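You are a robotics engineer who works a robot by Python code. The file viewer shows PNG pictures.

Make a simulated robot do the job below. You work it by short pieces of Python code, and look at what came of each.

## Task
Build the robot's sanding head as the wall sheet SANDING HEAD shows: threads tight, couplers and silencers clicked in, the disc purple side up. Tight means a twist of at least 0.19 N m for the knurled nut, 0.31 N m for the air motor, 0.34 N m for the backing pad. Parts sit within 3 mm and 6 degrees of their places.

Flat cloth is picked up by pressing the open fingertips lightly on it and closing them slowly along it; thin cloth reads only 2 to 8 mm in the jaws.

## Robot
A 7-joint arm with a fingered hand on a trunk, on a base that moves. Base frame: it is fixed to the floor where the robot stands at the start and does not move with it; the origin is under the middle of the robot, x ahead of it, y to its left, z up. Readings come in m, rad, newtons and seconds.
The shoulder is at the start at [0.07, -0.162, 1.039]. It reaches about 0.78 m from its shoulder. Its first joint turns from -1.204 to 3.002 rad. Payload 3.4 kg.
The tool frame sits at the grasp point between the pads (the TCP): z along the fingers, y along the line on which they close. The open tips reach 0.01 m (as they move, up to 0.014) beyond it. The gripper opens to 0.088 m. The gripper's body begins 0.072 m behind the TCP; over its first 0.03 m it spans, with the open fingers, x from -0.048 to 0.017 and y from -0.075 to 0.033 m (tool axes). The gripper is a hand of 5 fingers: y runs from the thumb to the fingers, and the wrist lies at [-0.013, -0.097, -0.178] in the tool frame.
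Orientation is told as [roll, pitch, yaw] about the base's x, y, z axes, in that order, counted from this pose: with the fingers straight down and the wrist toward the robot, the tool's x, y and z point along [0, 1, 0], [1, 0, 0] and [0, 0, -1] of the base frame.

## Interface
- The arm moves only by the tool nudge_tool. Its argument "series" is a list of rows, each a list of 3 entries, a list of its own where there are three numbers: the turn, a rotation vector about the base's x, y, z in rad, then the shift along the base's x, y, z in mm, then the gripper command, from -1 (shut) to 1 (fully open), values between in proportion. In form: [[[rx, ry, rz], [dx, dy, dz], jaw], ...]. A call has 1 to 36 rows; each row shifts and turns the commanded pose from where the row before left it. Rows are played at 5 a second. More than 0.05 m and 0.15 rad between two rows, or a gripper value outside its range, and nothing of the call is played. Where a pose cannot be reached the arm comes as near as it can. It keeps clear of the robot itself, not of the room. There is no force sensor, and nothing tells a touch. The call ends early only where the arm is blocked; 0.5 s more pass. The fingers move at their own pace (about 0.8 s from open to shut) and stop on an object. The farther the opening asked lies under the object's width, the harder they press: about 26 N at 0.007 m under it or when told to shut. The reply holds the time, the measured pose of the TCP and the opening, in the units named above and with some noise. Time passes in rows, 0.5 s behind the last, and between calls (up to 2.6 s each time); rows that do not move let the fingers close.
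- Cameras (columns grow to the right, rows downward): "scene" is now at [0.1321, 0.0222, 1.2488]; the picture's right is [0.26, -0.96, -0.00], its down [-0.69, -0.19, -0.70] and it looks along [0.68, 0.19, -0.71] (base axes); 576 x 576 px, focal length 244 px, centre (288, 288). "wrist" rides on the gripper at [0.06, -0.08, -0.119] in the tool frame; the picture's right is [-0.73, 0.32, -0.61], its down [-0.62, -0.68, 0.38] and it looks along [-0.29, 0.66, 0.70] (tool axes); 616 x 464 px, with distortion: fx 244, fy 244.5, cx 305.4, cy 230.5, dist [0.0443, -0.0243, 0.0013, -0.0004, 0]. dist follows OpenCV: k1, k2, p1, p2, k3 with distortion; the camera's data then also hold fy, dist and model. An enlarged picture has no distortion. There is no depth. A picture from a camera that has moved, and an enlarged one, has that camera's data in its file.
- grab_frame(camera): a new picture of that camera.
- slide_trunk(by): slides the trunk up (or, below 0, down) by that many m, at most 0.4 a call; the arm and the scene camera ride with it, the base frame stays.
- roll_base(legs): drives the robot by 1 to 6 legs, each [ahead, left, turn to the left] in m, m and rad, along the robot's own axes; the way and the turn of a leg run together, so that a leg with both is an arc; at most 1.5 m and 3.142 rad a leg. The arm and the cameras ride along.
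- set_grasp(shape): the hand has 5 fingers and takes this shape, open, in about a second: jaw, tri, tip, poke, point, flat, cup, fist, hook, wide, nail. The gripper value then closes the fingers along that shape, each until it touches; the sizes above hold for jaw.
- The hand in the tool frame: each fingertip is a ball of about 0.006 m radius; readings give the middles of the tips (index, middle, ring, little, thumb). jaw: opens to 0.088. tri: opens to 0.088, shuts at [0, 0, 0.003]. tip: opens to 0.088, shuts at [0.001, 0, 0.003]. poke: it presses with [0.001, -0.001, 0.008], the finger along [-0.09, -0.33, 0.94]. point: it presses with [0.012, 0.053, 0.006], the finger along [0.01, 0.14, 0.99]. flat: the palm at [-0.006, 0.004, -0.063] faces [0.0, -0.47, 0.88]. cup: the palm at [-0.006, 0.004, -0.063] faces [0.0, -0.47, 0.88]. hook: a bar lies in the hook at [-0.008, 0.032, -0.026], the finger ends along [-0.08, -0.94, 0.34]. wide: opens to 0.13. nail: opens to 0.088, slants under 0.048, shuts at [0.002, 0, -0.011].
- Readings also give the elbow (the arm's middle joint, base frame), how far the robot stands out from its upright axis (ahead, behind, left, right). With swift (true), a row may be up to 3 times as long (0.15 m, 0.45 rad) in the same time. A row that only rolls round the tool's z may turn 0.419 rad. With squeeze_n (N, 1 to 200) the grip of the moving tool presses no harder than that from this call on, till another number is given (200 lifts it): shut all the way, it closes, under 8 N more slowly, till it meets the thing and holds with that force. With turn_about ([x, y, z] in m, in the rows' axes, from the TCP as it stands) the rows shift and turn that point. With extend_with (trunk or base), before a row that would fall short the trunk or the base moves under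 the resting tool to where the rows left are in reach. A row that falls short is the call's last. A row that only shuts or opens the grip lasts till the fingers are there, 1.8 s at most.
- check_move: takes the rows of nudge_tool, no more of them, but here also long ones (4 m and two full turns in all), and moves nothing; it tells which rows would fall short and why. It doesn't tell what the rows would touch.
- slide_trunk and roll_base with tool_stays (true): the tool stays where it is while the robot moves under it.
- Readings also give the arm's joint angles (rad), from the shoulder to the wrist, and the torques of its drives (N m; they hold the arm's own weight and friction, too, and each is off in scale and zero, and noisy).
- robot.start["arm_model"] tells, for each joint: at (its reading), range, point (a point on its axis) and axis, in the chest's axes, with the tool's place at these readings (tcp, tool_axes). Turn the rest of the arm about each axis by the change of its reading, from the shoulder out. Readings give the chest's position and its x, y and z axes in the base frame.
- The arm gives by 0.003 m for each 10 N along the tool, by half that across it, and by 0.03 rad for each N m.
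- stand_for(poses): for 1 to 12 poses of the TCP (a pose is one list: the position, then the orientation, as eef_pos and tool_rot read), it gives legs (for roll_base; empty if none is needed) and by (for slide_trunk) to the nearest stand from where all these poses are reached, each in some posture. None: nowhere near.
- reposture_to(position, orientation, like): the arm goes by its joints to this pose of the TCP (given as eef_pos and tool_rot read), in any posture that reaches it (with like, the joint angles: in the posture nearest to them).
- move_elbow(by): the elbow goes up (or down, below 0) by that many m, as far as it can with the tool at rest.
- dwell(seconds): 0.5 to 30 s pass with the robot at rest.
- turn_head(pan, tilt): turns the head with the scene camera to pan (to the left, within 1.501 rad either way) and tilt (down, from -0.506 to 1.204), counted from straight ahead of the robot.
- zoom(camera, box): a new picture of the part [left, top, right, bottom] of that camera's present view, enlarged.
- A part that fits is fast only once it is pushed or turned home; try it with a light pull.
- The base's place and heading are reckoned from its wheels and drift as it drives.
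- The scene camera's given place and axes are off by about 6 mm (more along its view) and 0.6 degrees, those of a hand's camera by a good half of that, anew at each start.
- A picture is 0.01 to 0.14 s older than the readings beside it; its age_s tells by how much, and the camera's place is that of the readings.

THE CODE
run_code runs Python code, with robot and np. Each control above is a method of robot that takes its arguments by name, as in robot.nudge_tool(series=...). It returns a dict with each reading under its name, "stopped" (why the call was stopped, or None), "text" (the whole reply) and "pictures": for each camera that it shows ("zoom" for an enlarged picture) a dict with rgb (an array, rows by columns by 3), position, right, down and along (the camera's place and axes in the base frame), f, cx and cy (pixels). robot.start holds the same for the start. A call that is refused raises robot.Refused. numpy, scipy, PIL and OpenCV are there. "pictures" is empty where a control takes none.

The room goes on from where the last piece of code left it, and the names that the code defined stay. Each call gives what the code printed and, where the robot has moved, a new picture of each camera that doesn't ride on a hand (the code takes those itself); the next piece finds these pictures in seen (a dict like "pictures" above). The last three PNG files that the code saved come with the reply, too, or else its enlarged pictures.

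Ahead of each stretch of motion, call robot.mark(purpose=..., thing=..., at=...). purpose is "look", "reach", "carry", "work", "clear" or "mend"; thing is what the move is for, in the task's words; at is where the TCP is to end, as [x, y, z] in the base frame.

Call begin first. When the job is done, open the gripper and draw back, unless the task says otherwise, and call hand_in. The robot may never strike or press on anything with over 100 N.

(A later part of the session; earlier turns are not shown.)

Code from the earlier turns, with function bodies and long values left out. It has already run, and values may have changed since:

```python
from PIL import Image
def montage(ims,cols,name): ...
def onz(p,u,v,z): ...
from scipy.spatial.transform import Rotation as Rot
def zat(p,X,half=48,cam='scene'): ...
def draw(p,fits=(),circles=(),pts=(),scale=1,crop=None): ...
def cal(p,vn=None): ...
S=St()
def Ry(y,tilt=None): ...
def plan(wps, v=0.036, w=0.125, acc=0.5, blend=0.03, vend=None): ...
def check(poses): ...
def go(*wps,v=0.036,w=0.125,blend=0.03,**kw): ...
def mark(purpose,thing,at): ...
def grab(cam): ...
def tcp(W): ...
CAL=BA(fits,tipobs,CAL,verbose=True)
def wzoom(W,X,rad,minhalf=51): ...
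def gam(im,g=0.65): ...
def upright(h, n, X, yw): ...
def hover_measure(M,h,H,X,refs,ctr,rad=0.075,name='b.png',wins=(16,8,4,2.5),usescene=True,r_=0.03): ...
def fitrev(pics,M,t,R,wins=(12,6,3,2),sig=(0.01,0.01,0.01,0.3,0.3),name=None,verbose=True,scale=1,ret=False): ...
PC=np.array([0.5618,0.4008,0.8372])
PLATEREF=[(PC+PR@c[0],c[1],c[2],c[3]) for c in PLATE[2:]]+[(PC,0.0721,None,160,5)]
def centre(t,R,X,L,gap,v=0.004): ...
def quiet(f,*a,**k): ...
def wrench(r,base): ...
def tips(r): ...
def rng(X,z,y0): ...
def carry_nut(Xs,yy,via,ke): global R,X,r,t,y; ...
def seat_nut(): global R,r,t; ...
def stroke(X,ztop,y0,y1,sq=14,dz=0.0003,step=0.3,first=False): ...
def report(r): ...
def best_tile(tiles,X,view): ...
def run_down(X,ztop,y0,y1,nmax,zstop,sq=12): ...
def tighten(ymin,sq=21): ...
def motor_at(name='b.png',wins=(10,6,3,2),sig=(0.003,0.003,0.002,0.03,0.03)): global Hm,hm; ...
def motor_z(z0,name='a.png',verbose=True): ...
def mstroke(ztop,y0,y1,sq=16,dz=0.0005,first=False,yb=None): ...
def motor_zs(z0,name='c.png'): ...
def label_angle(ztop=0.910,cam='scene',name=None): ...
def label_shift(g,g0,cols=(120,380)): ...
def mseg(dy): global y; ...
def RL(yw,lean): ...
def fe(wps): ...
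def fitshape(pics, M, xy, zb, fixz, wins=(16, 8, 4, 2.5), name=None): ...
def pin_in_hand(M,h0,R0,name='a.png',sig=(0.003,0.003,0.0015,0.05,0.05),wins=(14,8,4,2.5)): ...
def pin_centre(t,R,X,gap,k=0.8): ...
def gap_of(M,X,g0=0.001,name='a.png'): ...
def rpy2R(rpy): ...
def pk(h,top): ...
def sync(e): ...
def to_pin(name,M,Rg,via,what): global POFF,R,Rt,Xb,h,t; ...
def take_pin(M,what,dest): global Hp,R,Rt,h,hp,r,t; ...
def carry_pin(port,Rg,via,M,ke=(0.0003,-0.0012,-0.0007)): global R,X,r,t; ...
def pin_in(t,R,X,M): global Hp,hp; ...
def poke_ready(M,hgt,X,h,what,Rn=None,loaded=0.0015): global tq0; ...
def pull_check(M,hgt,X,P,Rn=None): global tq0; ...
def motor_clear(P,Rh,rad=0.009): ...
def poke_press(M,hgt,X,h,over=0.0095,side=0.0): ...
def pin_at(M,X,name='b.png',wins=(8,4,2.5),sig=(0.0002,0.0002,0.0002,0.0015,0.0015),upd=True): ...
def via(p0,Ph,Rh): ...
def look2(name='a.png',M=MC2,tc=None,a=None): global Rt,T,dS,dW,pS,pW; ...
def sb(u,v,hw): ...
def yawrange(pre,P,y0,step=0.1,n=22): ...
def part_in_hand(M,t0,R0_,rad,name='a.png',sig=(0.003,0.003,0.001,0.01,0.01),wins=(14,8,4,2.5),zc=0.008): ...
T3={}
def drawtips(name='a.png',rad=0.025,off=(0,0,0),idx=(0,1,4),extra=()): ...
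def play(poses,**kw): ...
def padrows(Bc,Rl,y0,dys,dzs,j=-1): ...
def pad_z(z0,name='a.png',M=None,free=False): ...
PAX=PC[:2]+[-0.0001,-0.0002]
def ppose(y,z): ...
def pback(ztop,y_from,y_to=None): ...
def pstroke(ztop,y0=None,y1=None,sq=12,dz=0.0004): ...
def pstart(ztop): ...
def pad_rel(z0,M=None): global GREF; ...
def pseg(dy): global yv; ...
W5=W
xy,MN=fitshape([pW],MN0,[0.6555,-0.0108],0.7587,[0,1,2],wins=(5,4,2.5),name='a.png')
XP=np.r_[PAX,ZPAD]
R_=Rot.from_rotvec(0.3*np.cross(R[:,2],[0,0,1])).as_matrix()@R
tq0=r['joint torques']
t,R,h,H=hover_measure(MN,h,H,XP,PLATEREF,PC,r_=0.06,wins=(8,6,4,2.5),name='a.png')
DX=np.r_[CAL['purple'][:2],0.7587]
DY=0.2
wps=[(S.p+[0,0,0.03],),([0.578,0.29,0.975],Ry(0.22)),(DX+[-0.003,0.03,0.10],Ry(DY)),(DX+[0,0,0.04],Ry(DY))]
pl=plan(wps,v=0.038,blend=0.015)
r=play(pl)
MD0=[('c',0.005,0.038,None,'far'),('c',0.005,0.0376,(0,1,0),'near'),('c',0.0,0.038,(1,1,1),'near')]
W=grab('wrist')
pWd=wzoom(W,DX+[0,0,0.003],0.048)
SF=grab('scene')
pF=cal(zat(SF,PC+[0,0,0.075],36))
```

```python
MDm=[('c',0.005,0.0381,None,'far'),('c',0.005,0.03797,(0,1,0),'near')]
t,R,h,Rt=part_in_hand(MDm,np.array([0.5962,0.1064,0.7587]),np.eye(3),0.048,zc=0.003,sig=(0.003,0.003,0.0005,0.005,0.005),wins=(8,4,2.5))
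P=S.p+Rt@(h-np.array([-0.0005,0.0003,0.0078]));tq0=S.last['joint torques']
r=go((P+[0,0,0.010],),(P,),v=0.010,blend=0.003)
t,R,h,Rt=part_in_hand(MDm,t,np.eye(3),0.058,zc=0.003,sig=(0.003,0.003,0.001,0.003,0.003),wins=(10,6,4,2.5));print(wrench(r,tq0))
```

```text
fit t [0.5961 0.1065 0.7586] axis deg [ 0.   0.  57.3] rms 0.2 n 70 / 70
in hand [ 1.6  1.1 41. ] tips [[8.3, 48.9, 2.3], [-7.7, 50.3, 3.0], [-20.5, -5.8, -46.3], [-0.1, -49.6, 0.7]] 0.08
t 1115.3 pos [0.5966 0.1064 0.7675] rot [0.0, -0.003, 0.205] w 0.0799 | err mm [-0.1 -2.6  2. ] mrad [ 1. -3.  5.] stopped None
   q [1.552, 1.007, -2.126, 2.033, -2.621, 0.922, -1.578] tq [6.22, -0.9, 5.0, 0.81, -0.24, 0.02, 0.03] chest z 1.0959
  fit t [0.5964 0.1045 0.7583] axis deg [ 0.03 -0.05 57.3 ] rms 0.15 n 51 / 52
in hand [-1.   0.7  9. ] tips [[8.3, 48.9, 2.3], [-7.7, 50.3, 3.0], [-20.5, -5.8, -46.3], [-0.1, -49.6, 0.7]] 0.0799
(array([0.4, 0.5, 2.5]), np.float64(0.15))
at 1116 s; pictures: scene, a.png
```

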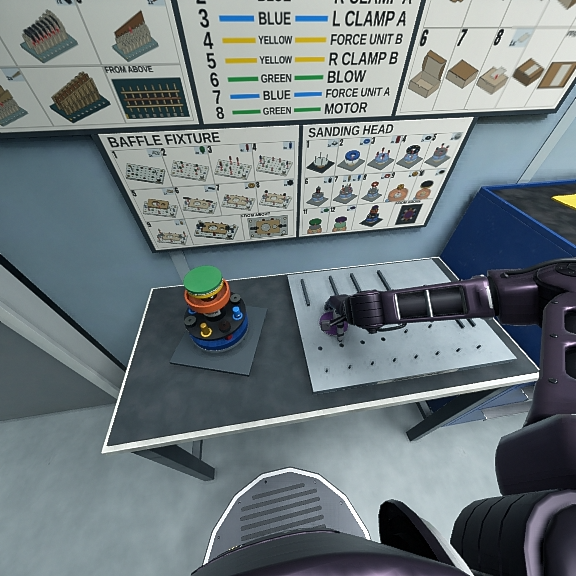

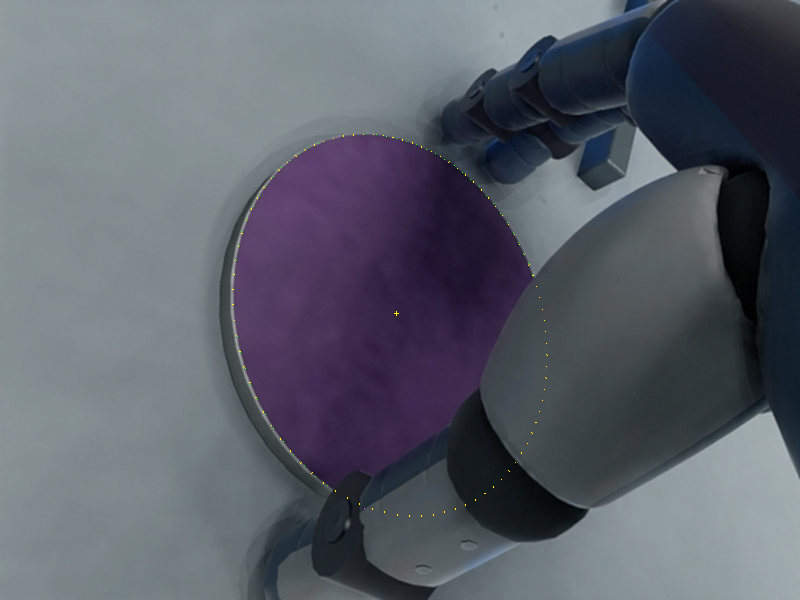

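```python
r=play([(S.p,S.R,-1)]*2,squeeze_n=3)
t,R,h,Rt=part_in_hand(MDm,t+0.001*Rt[:,1],np.eye(3),0.058,zc=0.003,sig=(0.003,0.003,0.002,0.03,0.03),wins=(16,10,6,4,2.5),name='a.png');print(wrench(r,tq0))
r=go((S.p+[0,0,-0.0035],),v=0.0018)
t,R,h,Rt=part_in_hand(MDm,t,np.eye(3),0.058,zc=0.003,sig=(0.003,0.003,0.002,0.03,0.03),wins=(10,6,4,2.5),name='b.png');print(wrench(r,tq0))
SF=grab('scene');montage([gam(Image.fromarray(zat(SF,DX+[0,0,0.01],22)['rgb']),0.7)],1,'c.png')
```

```text
t 1119.0 pos [0.598  0.1078 0.7665] rot [0.001, -0.01, 0.205] w 0.0735 | err mm [ 1.3 -1.2  1. ] mrad [  3. -10.   5.] stopped None
   q [1.548, 1.005, -2.122, 2.032, -2.63, 0.922, -1.574] tq [5.16, 0.49, 3.22, 1.61, 0.09, 0.08, 0.05] chest z 1.0958
  fit t [0.5983 0.1068 0.7594] axis deg [-0.03 -0.08 57.3 ] rms 0.38 n 52 / 52
in hand [-0.8  1.   8.6] tips [[6.9, 43.9, 3.0], [-6.9, 42.6, 3.5], [-20.5, -5.8, -46.3], [-0.1, -43.0, 1.7]] 0.0735
(array([-0.2, -2. ,  3.4]), np.float64(0.21))
t 1120.2 pos [0.5971 0.1086 0.7672] rot [0.001, -0.011, 0.203] w 0.0734 | err mm [ 0.4 -0.4  5.2] mrad [  3. -11.   3.] stopped None
   q [1.545, 1.004, -2.121, 2.03, -2.632, 0.922, -1.573] tq [4.06, 0.02, 1.05, 1.18, 0.43, -0.08, -0.18] chest z 1.0969
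  fit t [0.5974 0.1075 0.7574] axis deg [-0.14 -0.3  57.29] rms 0.24 n 45 / 46
in hand [-1.1  1.1  8.8] tips [[6.6, 42.2, 3.1], [-8.1, 43.0, 3.1], [-21.3, -5.3, -51.2], [-1.2, -41.5, 2.8]] 0.0734
(array([-0. , -2.5,  7.6]), np.float64(-0.03))
at 1120 s; pictures: scene, a.png, b.png, c.png
```

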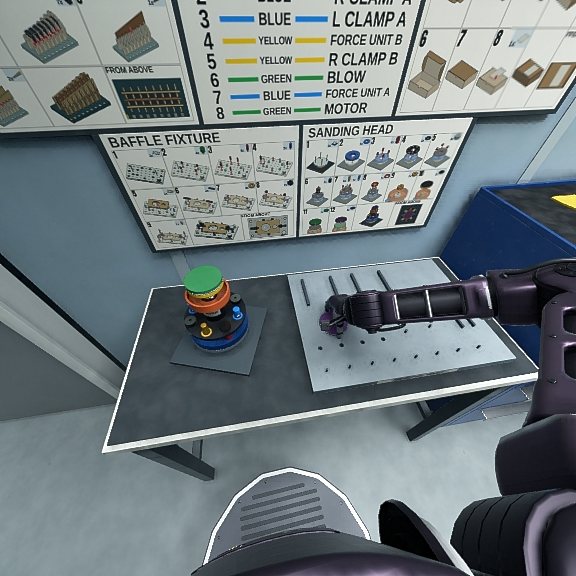

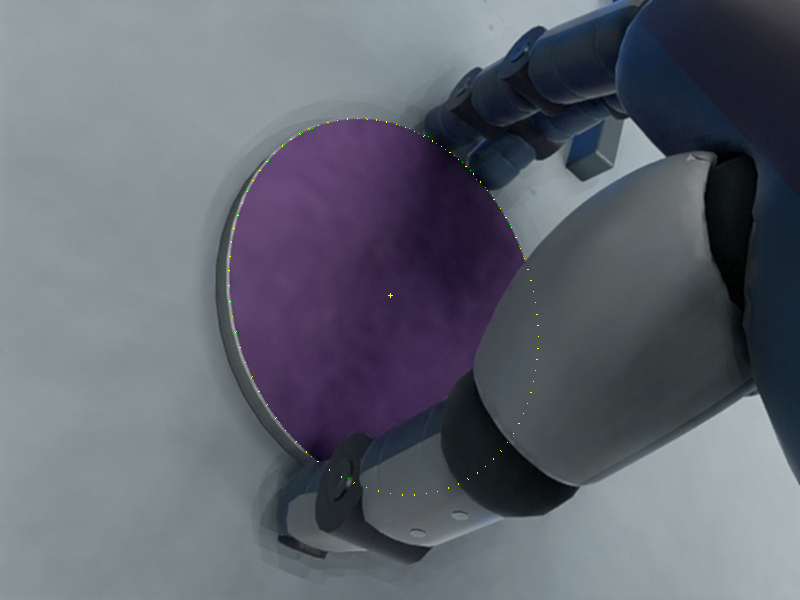

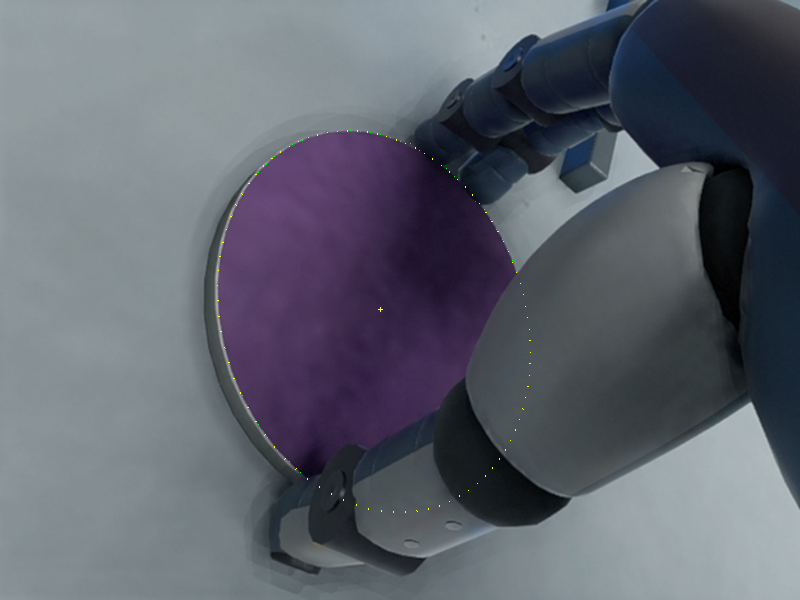

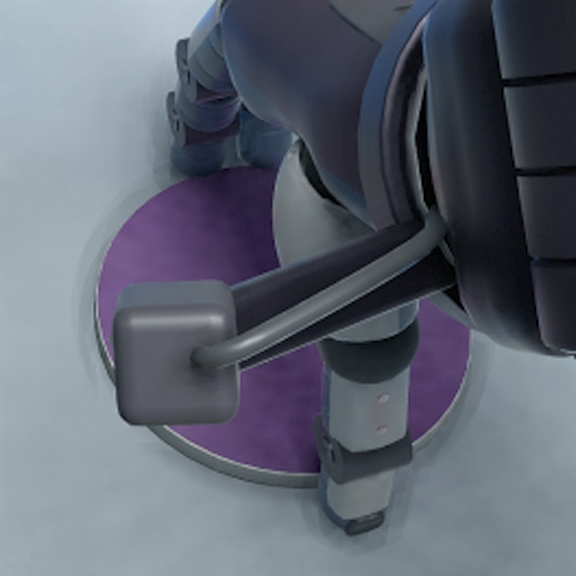

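```python
mark('carry','purple disc',np.r_[PAX,0.963])
r=go((S.p+[0,0,0.017],),v=0.004)
T,Rt=tcp(grab('wrist'))
t,R,h,Rt=part_in_hand(MDm,T+Rt@h,np.eye(3),0.058,zc=0.003,sig=(0.003,0.003,0.004,0.1,0.1),wins=(16,10,6,4,2.5),name='b.png')
SF=grab('scene');montage([gam(Image.fromarray(zat(SF,DX+[0,0,0.01],22)['rgb']),0.7)],1,'c.png')
```

```text
t 1122.1 pos [0.5961 0.1071 0.7788] rot [0.001, -0.002, 0.207] w 0.0757 | err mm [-0.6 -1.9 -0.2] mrad [ 1. -2.  7.] stopped None
   q [1.58, 1.019, -2.119, 2.056, -2.583, 0.937, -1.606] tq [7.49, 0.67, 5.63, 1.37, -0.41, 0.01, -0.04] chest z 1.096
  fit t [0.5962 0.1059 0.7685] axis deg [ 0.3  -1.47 57.28] rms 0.38 n 49 / 49
in hand [-0.3  0.8  9.7] tips [[7.0, 42.3, 3.9], [-6.5, 41.9, 2.3], [-21.3, -5.3, -51.2], [0.6, -42.4, 3.1]] 0.0757
at 1122 s; pictures: scene, b.png, c.png
```

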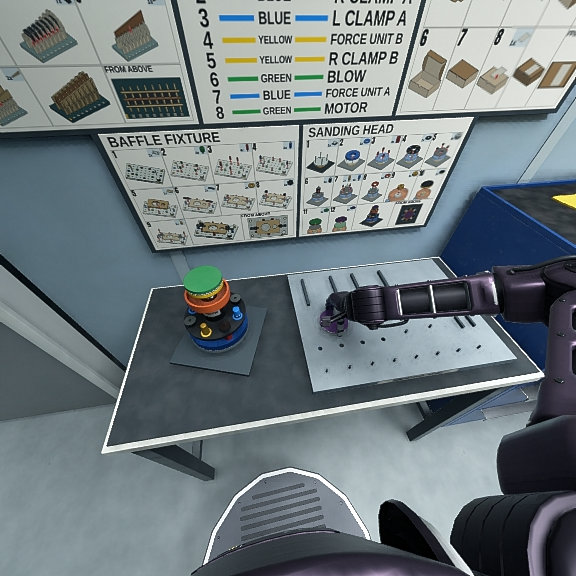

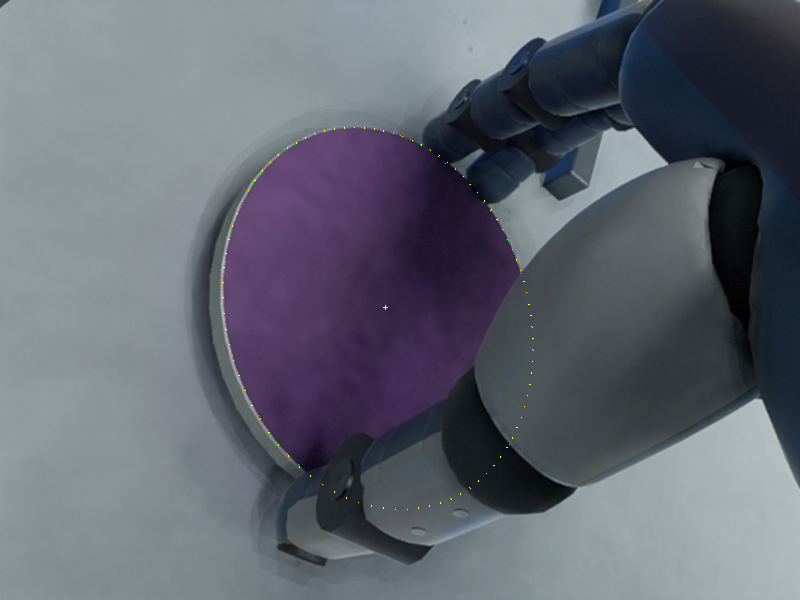

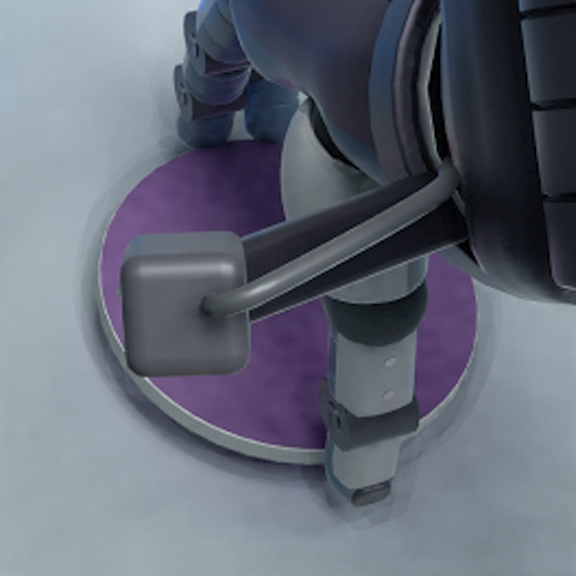

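```python
hp,Hp=h,Rt.T@R
r=go((S.p+[-0.004,0.045,0.006],),v=0.012)
T,Rt=tcp(grab('wrist'))
t,R,h,Rt=part_in_hand(MDm,T+Rt@hp,Rt@Hp,0.058,zc=0.003,sig=(0.003,0.003,0.004,0.1,0.1),wins=(16,10,6,4,2.5),name='b.png')
```

```text
t 1124.0 pos [0.592  0.1522 0.7833] rot [0.001, -0.001, 0.205] w 0.0743 | err mm [-0.7 -1.8 -1.7] mrad [ 1. -1.  5.] stopped None
   q [1.56, 0.892, -2.068, 2.059, -2.56, 1.04, -1.531] tq [8.13, 0.65, 5.67, 1.15, -0.49, -0.06, -0.06] chest z 1.096
  fit t [0.5932 0.1518 0.7745] axis deg [ 0.2  -0.56 57.29] rms 0.22 n 47 / 49
in hand [-0.8  0.8 10.2] tips [[6.5, 42.4, 3.5], [-6.5, 41.9, 2.3], [-21.3, -5.3, -51.2], [0.6, -42.4, 3.1]] 0.0743
at 1124 s; pictures: scene, b.png
```

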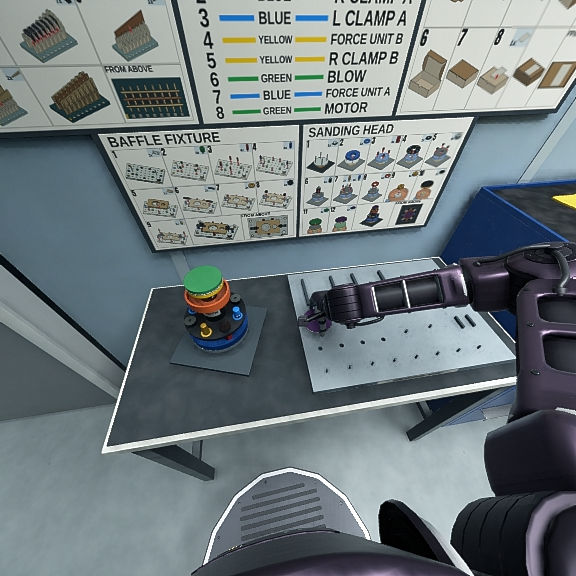

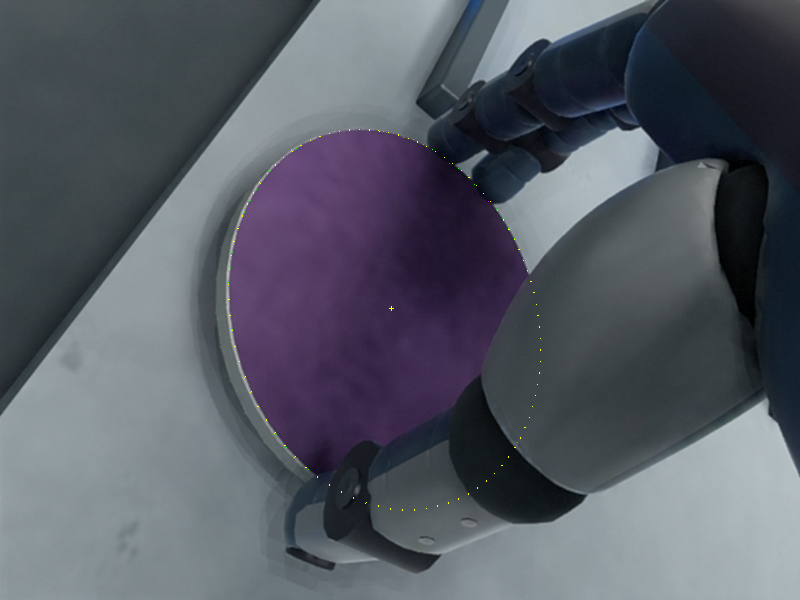

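```python
W=grab('wrist');SF=grab('scene');cS=cal(SF)
Xr=onz(cS,306,291,0.7687);print(Xr)
pR=wzoom(W,Xr,0.06);pRs=cal(zat(SF,Xr,20));pR5=wzoom(W5,Xr,0.06) if False else None
montage([gam(Image.fromarray(pR['rgb']),0.8),gam(Image.fromarray(pRs['rgb']),0.8),gam(Image.fromarray(W5['rgb']),0.8)],2,'a.png')
for k in range(3):quiet(part_in_hand,MDm,t,R,0.058,zc=0.003,sig=(0.003,0.003,0.004,0.1,0.1),wins=(6,4,2.5),name=None) and print(np.round(quiet(part_in_hand,MDm,t,R,0.058,zc=0.003,sig=(0.003,0.003,0.004,0.1,0.1),wins=(6,4,2.5),name=None)[2]*1000,2))
```

```text
[0.7035 0.1798 0.7687]
[-0.84  0.83 10.16]
[-0.84  0.83 10.18]
[-0.83  0.82 10.15]
at 1124 s; pictures: a.png
```

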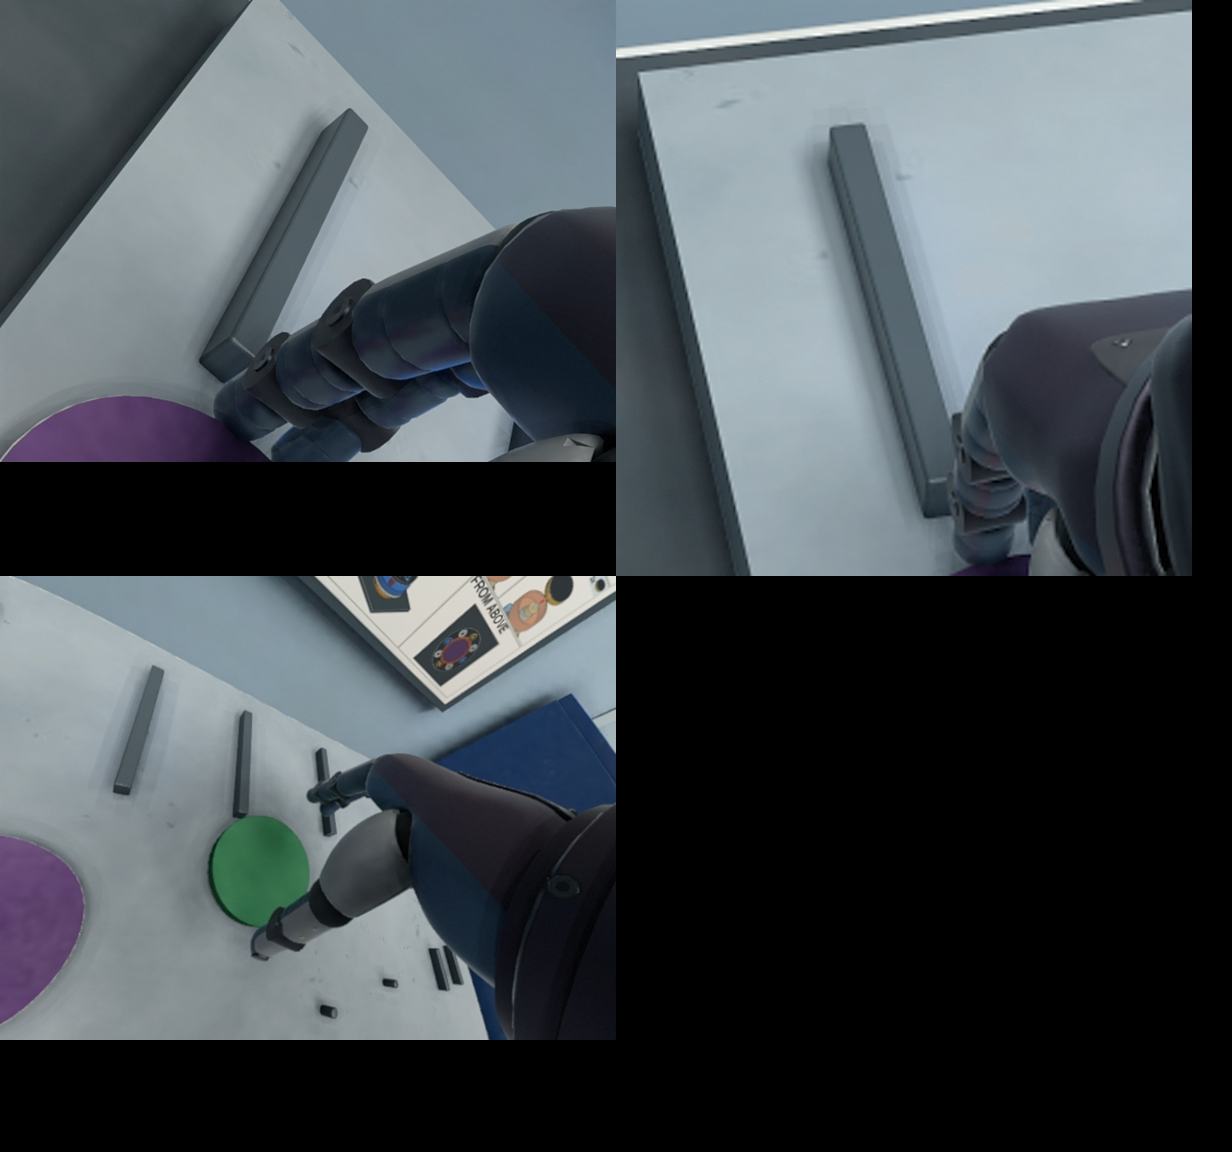

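```python
cw=np.array([onz(pR,*uv,0.7687) for uv in [(350,109),(368,127),(232,337),(253,354)]]);print(cw)
cs_=np.array([onz(pRs,*uv,0.7687) for uv in [(215,126),(247,124),(312,481)]]);print(cs_)
A0=cw[2:].mean(0);A1=cw[:2].mean(0);ud=(A1-A0)/np.linalg.norm(A1-A0);print(A0,A1,np.arctan2(ud[1],ud[0]),np.linalg.norm(cw[0]-cw[1]),np.linalg.norm(cw[2]-cw[3]))
XR=A0+0.024*ud;T,Rt=tcp(W);eR=T-S.p;print(XR,eR*1000)
hp,Hp=h,Rt.T@R
Ph,Rh=upright(hp,Hp[:,2],XR+[0,0,0.002],-0.45);Ph=Ph-np.array([0.0,-0.0015,-0.001])
wps=[(Ph+[-0.012,-0.003,0.006],Rh),(Ph+[0,0,0.002],),(Ph,)]
pl=plan(wps,v=0.02,blend=0.006);print(len(pl),check(pl));print(np.round([p_+R_@hp for p_,R_,_ in pl],4))
```

```text
[[0.7556 0.1951 0.7687]
 [0.7573 0.1882 0.7687]
 [0.6573 0.1756 0.7687]
 [0.6589 0.1699 0.7687]]
[[0.7532 0.1954 0.7687]
 [0.7541 0.1885 0.7687]
 [0.6557 0.1758 0.7687]]
[0.6581 0.1727 0.7687] [0.7565 0.1917 0.7687] 0.19018780047950165 0.0070963599616678434 0.005866774410570671
[0.6817 0.1773 0.7687] [-0.3996 -1.4851 -0.3643]
9 None
[[0.597  0.1543 0.775 ]
 [0.6071 0.1572 0.7753]
 [0.6211 0.1613 0.7759]
 [0.6351 0.1655 0.7764]
 [0.649  0.1696 0.7769]
 [0.6625 0.1736 0.7774]
 [0.6734 0.1767 0.7765]
 [0.6808 0.1786 0.7738]
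 [0.6817 0.1788 0.7717]]
at 1124 s; pictures: scene
```

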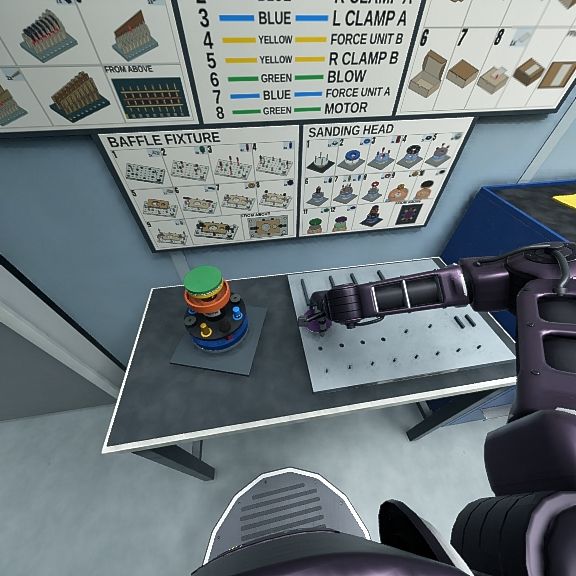

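```python
mark('carry','purple disc',Ph)
r=play(pl)
W=grab('wrist');T,Rt=tcp(W)
t,R,h,Rt=part_in_hand(MDm,T+Rt@hp,Rt@Hp,0.058,zc=0.003,sig=(0.003,0.003,0.004,0.1,0.1),wins=(16,10,6,4,2.5),name='b.png')
def railview(name='a.png'):
    global pR,pRs
    W=grab('wrist');SF=grab('scene');pR=wzoom(W,XR+0.02*ud,0.07);pRs=cal(zat(SF,XR+0.015*ud,24));ims=[]
    for p in (pR,pRs):ims.append(gam(draw(p,pts=list(cw),circles=[(XR+[0,0,0.005],0.038,[0,0,1])],scale=1.3),0.8))
    montage(ims,2,name)
railview();print((t-XR)*1000)
```

```text
t 1126.4 pos [0.6803 0.1789 0.7808] rot [-0.008, -0.004, -0.446] w 0.0738 | err mm [-1.  -1.1 -1.1] mrad [ 1. -1.  4.] stopped None
   q [1.616, 0.49, -2.14, 1.546, -2.197, 1.227, -1.129] tq [10.2, -1.03, 5.58, -0.94, -0.45, 0.33, -0.09] chest z 1.0956
  fit t [0.6825 0.1784 0.769 ] axis deg [-0.17 -0.44 57.29] rms 0.32 n 48 / 49
in hand [-0.6  1.  10.6] tips [[6.5, 42.4, 3.5], [-6.5, 41.9, 2.3], [-21.3, -5.3, -51.2], [0.6, -42.4, 3.1]] 0.0738
[0.828  1.0963 0.2979]
at 1126 s; pictures: scene, b.png, a.png
```

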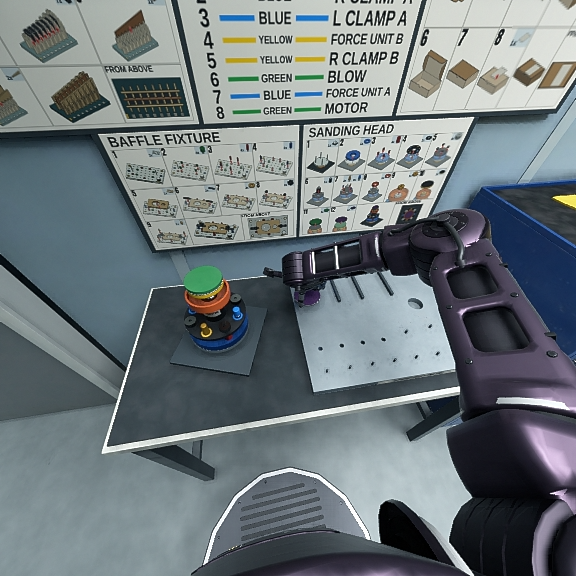

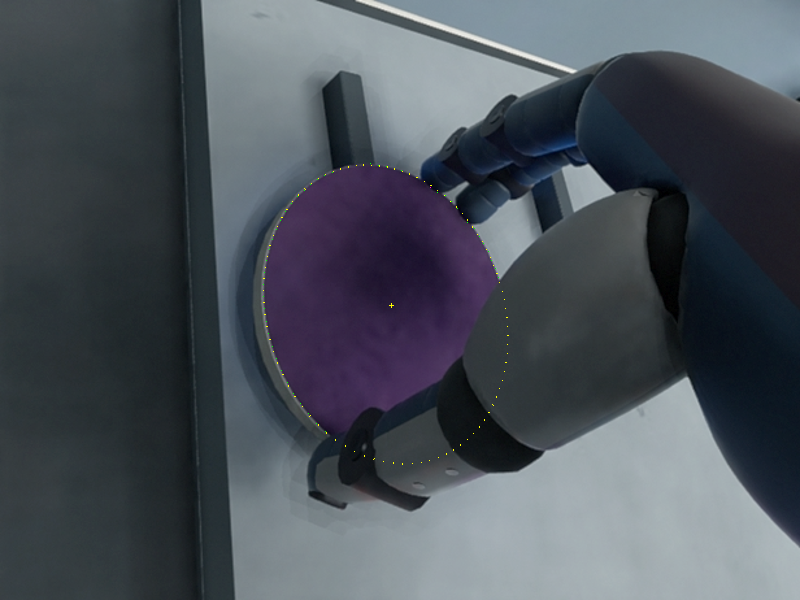

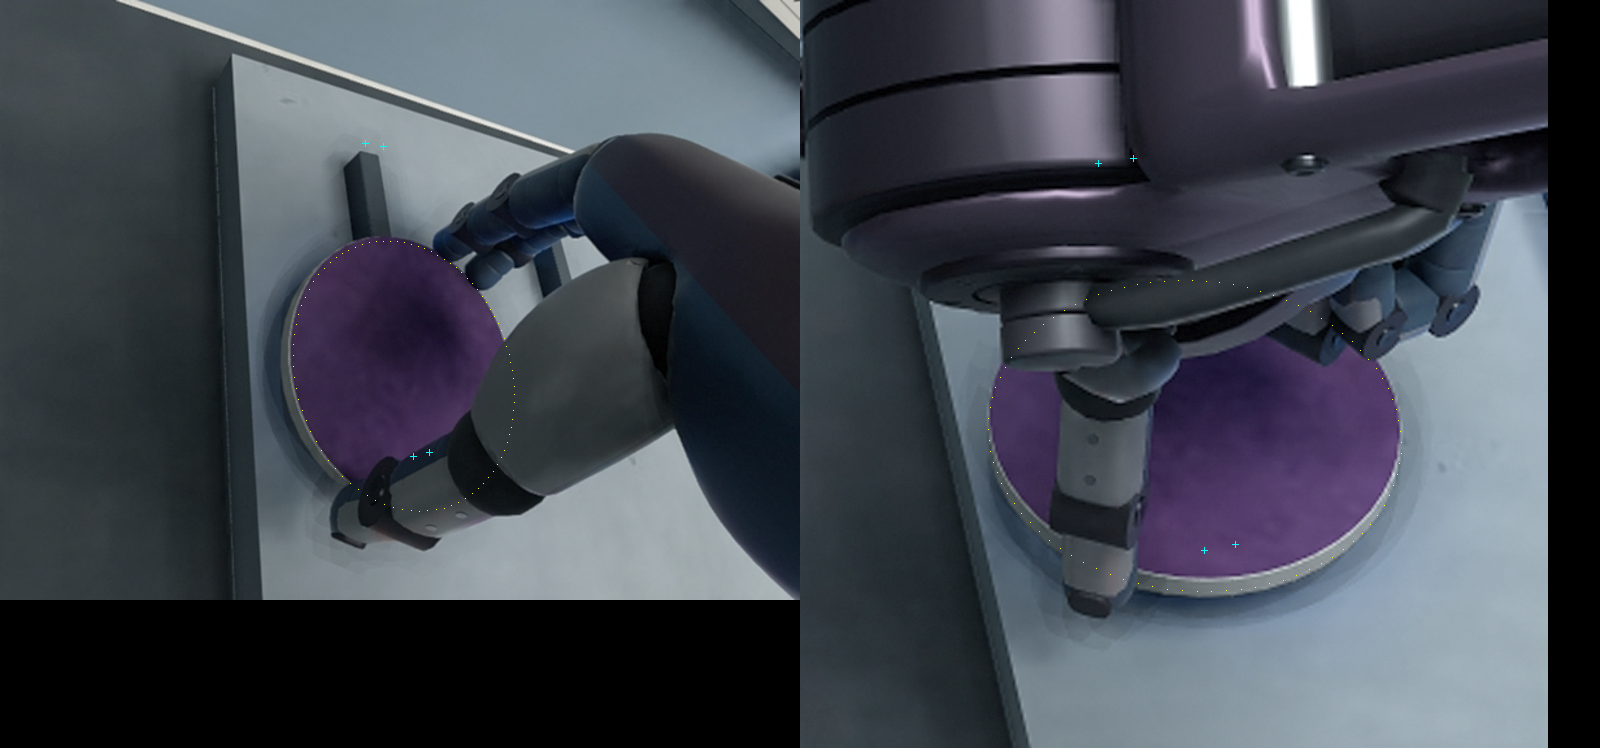

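```python
W=grab('wrist');T,Rt=tcp(W);pD=wzoom(W,t,0.058);td,Rd=fitrev([pD],MDm,T+Rt@h,R,wins=(6,4,2.5),sig=(0.003,0.003,0.004,0.1,0.1))
pz=wzoom(W,XR+0.055*ud,0.032);gam(Image.fromarray(pz['rgb']).resize((1232,928),Image.BICUBIC),0.6).save('a.png')
```

```text
fit t [0.6828 0.1781 0.7684] axis deg [-0.55 -0.37 57.29] rms 0.4 n 49 / 49
at 1126 s; pictures: a.png
```

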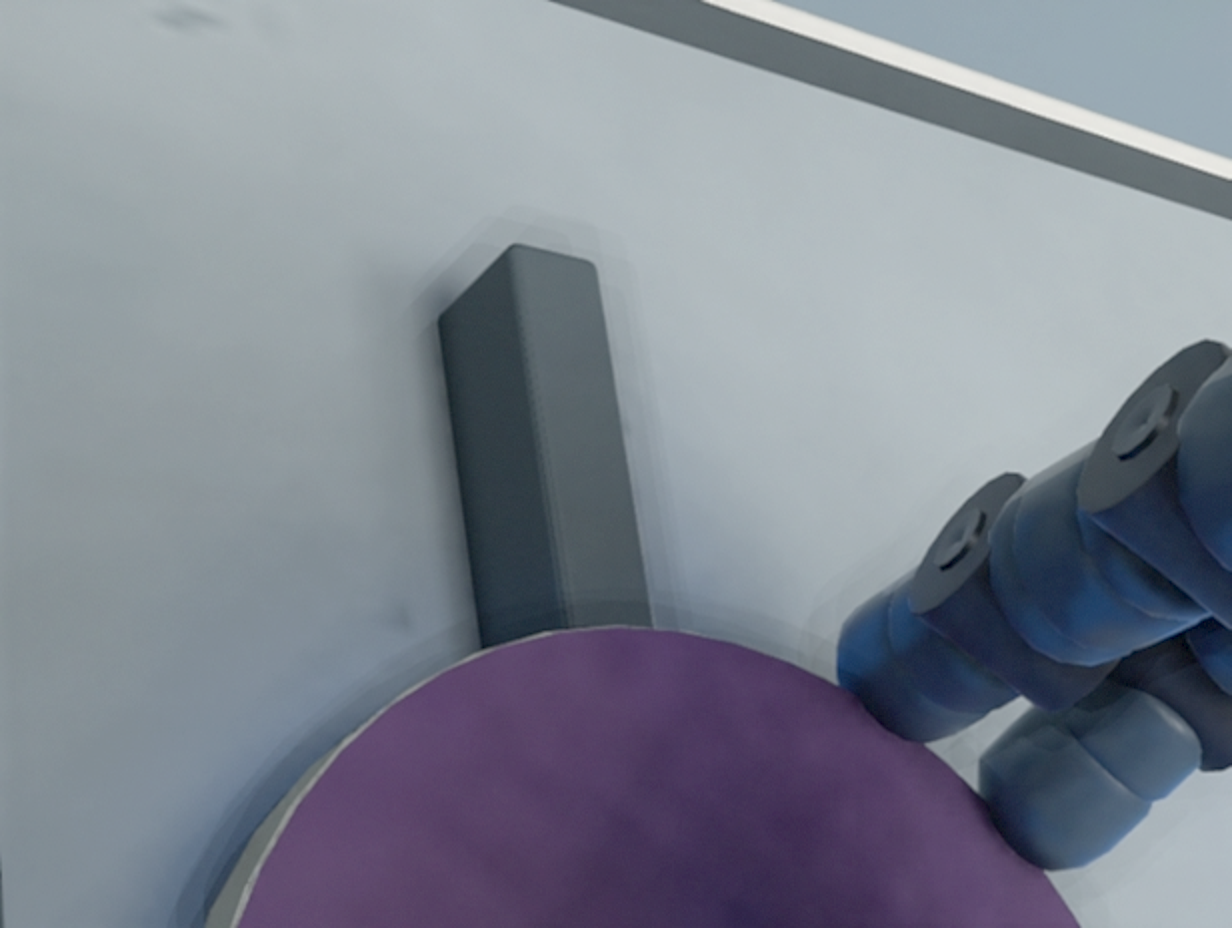

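```python
nv=np.array([-np.sin(0.195),np.cos(0.195),0])
for zt_ in (0.7672,0.7687):
    q=[onz(pz,u/2-.25,v/2-.25,zt_) for u,v in [(512,243),(598,262),(562,628),(653,628)]]
    qb=[onz(pz,u/2-.25,v/2-.25,zt_-0.010) for u,v in [(439,320),(482,645)]]
    print(zt_,np.round([(x-td)@nv*1000 for x in q+qb],2))
```

```text
0.7672 [ 4.28 -3.43  4.79 -3.14  5.03  5.  ]
0.7687 [ 5.35 -2.28  5.84 -1.99  6.01  5.99]
at 1126 s; pictures: none, as the robot has not moved
```

```python
tq0=S.last['joint torques']
r=go((S.p+0.0012*nv+[0,0,-0.001],),(S.p+0.0012*nv+[0,0,-0.0028],),v=0.0015,blend=0.0003)
T,Rt=tcp(grab('wrist'))
t,R,h,Rt=part_in_hand(MDm,T+Rt@h,R,0.058,zc=0.003,sig=(0.003,0.003,0.004,0.1,0.1),wins=(10,6,4,2.5),name='b.png');print(wrench(r,tq0),(T-S.p)*1000)
W=grab('wrist');T,Rt=tcp(W);pD=wzoom(W,t,0.058);td,Rd=fitrev([pD],MDm,T+Rt@h,R,wins=(6,4,2.5),sig=(0.003,0.003,0.004,0.1,0.1))
pz=wzoom(W,XR+0.055*ud,0.032);gam(Image.fromarray(pz['rgb']).resize((1232,928),Image.BICUBIC),0.6).save('a.png')
```

```text
t 1127.4 pos [0.6811 0.1806 0.7782] rot [-0.007, -0.004, -0.446] w 0.0735 | err mm [ 0.  -0.6 -0.9] mrad [ 2. -2.  4.] stopped None
   q [1.611, 0.485, -2.14, 1.539, -2.201, 1.225, -1.126] tq [8.98, -1.02, 5.06, -0.51, -0.31, 0.06, -0.04] chest z 1.0956
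  fit t [0.6812 0.178  0.7687] axis deg [-0.12 -0.34 57.29] rms 0.27 n 47 / 48
in hand [-1.1  1.5 10. ] tips [[6.8, 42.8, 3.8], [-6.5, 41.9, 2.3], [-21.3, -5.3, -51.2], [-1.1, -41.8, 2.6]] 0.0735
(array([1.1, 0.4, 3.2]), np.float64(0.04)) [-0.7123 -1.3622 -0.3528]
  fit t [0.6807 0.1785 0.7697] axis deg [ 0.45 -0.52 57.29] rms 0.38 n 48 / 49
at 1127 s; pictures: scene, b.png, a.png
```

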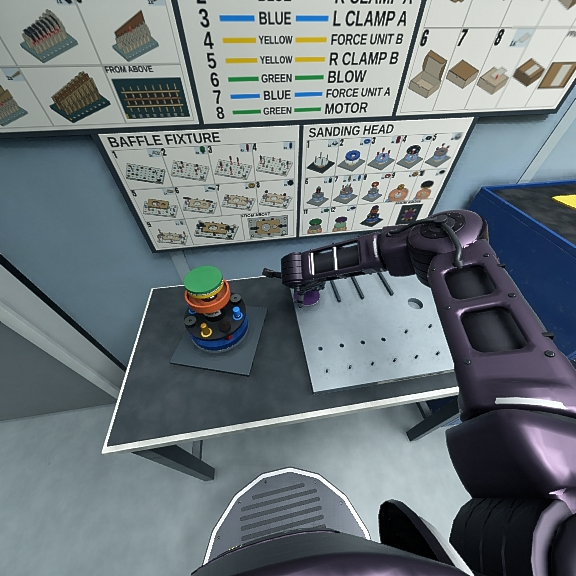

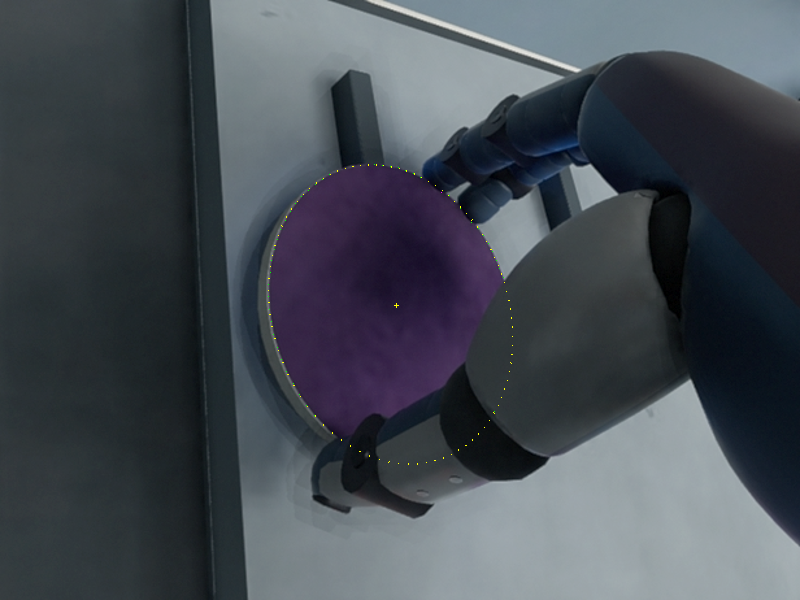

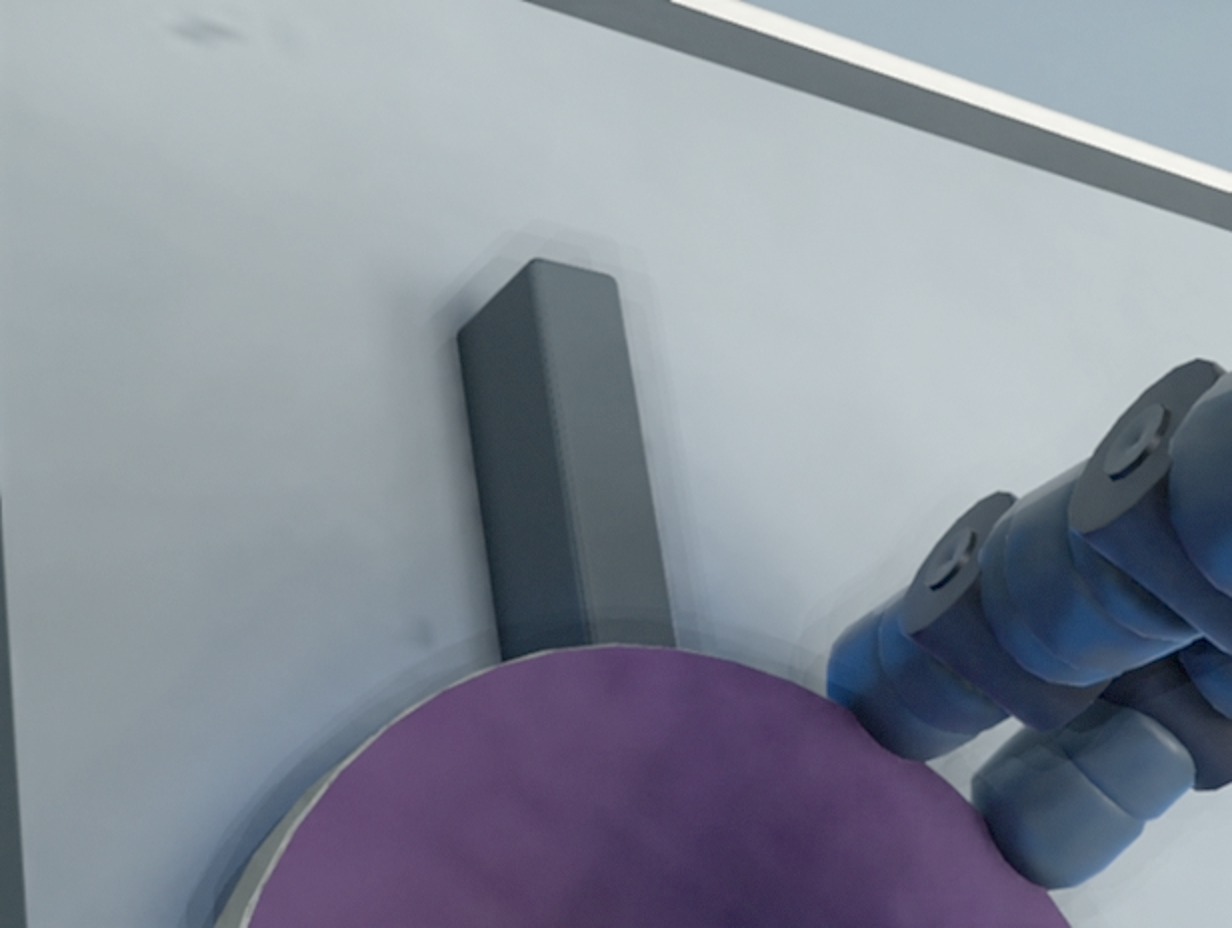

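```python
q=[onz(pz,u/2-.25,v/2-.25,td[2]) for u,v in [(533,258),(616,277),(587,645),(677,645)]]
o=np.array([(x-td)@nv*1000 for x in q]);print(np.round(o,2),o.mean())
if abs(o.mean())<1.8:
    mark('reach','purple disc',S.p-[0,0,0.005])
    r=play([(S.p,S.R,0.95)],nocheck=True)
    T,Rt=tcp(grab('wrist'))
    t,R,h,Rt=part_in_hand(MDm,T+Rt@h,R,0.058,zc=0.003,sig=(0.003,0.003,0.004,0.2,0.2),wins=(14,10,6,4,2.5),name='b.png')
```

```text
[ 3.62 -3.76  3.97 -3.82] 0.0032496438207348932
t 1132.6 pos [0.6805 0.1801 0.7786] rot [-0.008, -0.004, -0.446] w 0.08 | err mm [-0.6 -1.1 -0.5] mrad [ 1. -1.  4.] stopped None
   q [1.609, 0.485, -2.14, 1.538, -2.201, 1.225, -1.126] tq [10.01, -0.45, 4.81, -0.61, -0.47, 0.24, -0.01] chest z 1.0956
  fit t [0.6827 0.1787 0.7693] axis deg [-0.45  0.15 57.29] rms 0.2 n 52 / 53
in hand [-1.1  1.7  9.4] tips [[6.4, 47.5, 3.3], [-7.5, 48.9, 3.1], [-20.6, -6.1, -47.4], [-0.6, -48.8, 0.9]] 0.08
at 1133 s; pictures: scene, b.png
```

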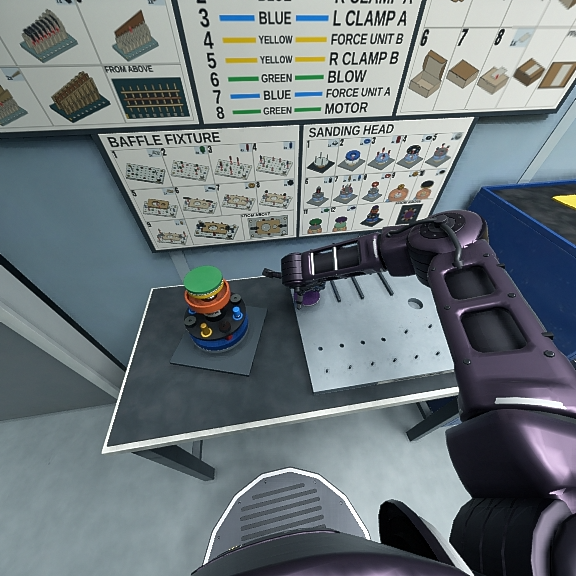

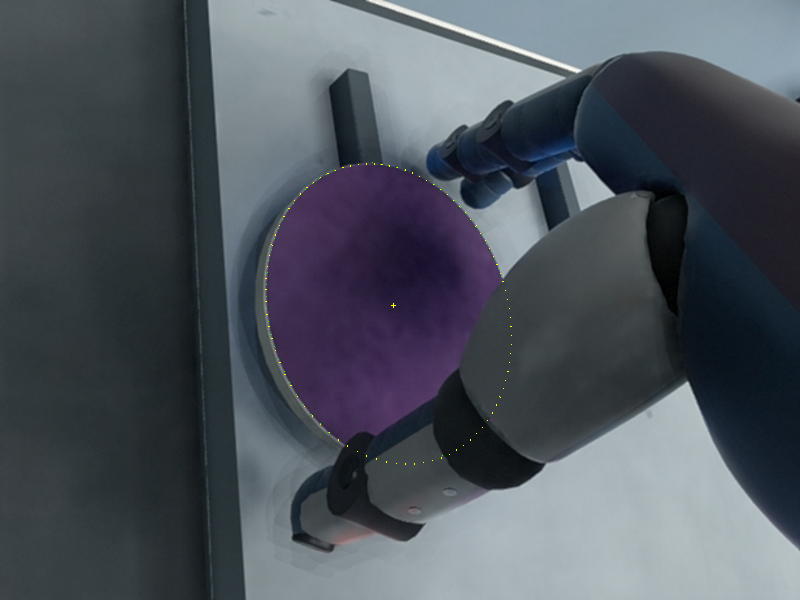

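```python
P=S.p+Rt@(np.array([h[0],h[1],0.0097])-np.array([-0.0004,0.0,0.0051]))
r=go((P,),v=0.0025,quiet=True)
T,Rt=tcp(grab('wrist'))
t,R,h,Rt=part_in_hand(MDm,T+Rt@np.array([-0.0004,0.0,0.0051]),R,0.058,zc=0.003,sig=(0.003,0.003,0.004,0.2,0.2),wins=(14,10,6,4,2.5),name='a.png')
if 0.0038<h[2]<0.0066 and R[2,2]>0.999:
    r=play([(S.p,S.R,-1)]*3,squeeze_n=3.5)
    t,R,h,Rt=part_in_hand(MDm,t,R,0.058,zc=0.003,sig=(0.003,0.003,0.004,0.2,0.2),wins=(14,10,6,4,2.5),name='b.png')
```

```text
fit t [0.6818 0.1794 0.7686] axis deg [-0.25 -0.04 57.3 ] rms 0.24 n 48 / 49
in hand [-0.3 -0.4  4.4] tips [[6.4, 47.5, 3.3], [-7.5, 48.9, 3.1], [-20.6, -6.1, -47.4], [-0.6, -48.8, 0.9]] 0.08
t 1135.2 pos [0.6832 0.1787 0.7736] rot [-0.008, -0.004, -0.446] w 0.0737 | err mm [ 0.9 -1.1 -0.9] mrad [ 1. -1.  4.] stopped None
   q [1.599, 0.483, -2.143, 1.525, -2.208, 1.215, -1.126] tq [9.8, -0.09, 5.16, -0.74, -0.47, 0.17, 0.01] chest z 1.0956
  fit t [0.6834 0.1788 0.7698] axis deg [ 0.25 -0.96 57.29] rms 0.25 n 49 / 49
in hand [-0.2  1.1  3.3] tips [[6.4, 45.3, 4.0], [-7.5, 42.3, 2.9], [-20.3, -5.9, -49.8], [-0.6, -41.7, 2.1]] 0.0737
at 1135 s; pictures: scene, a.png, b.png
```

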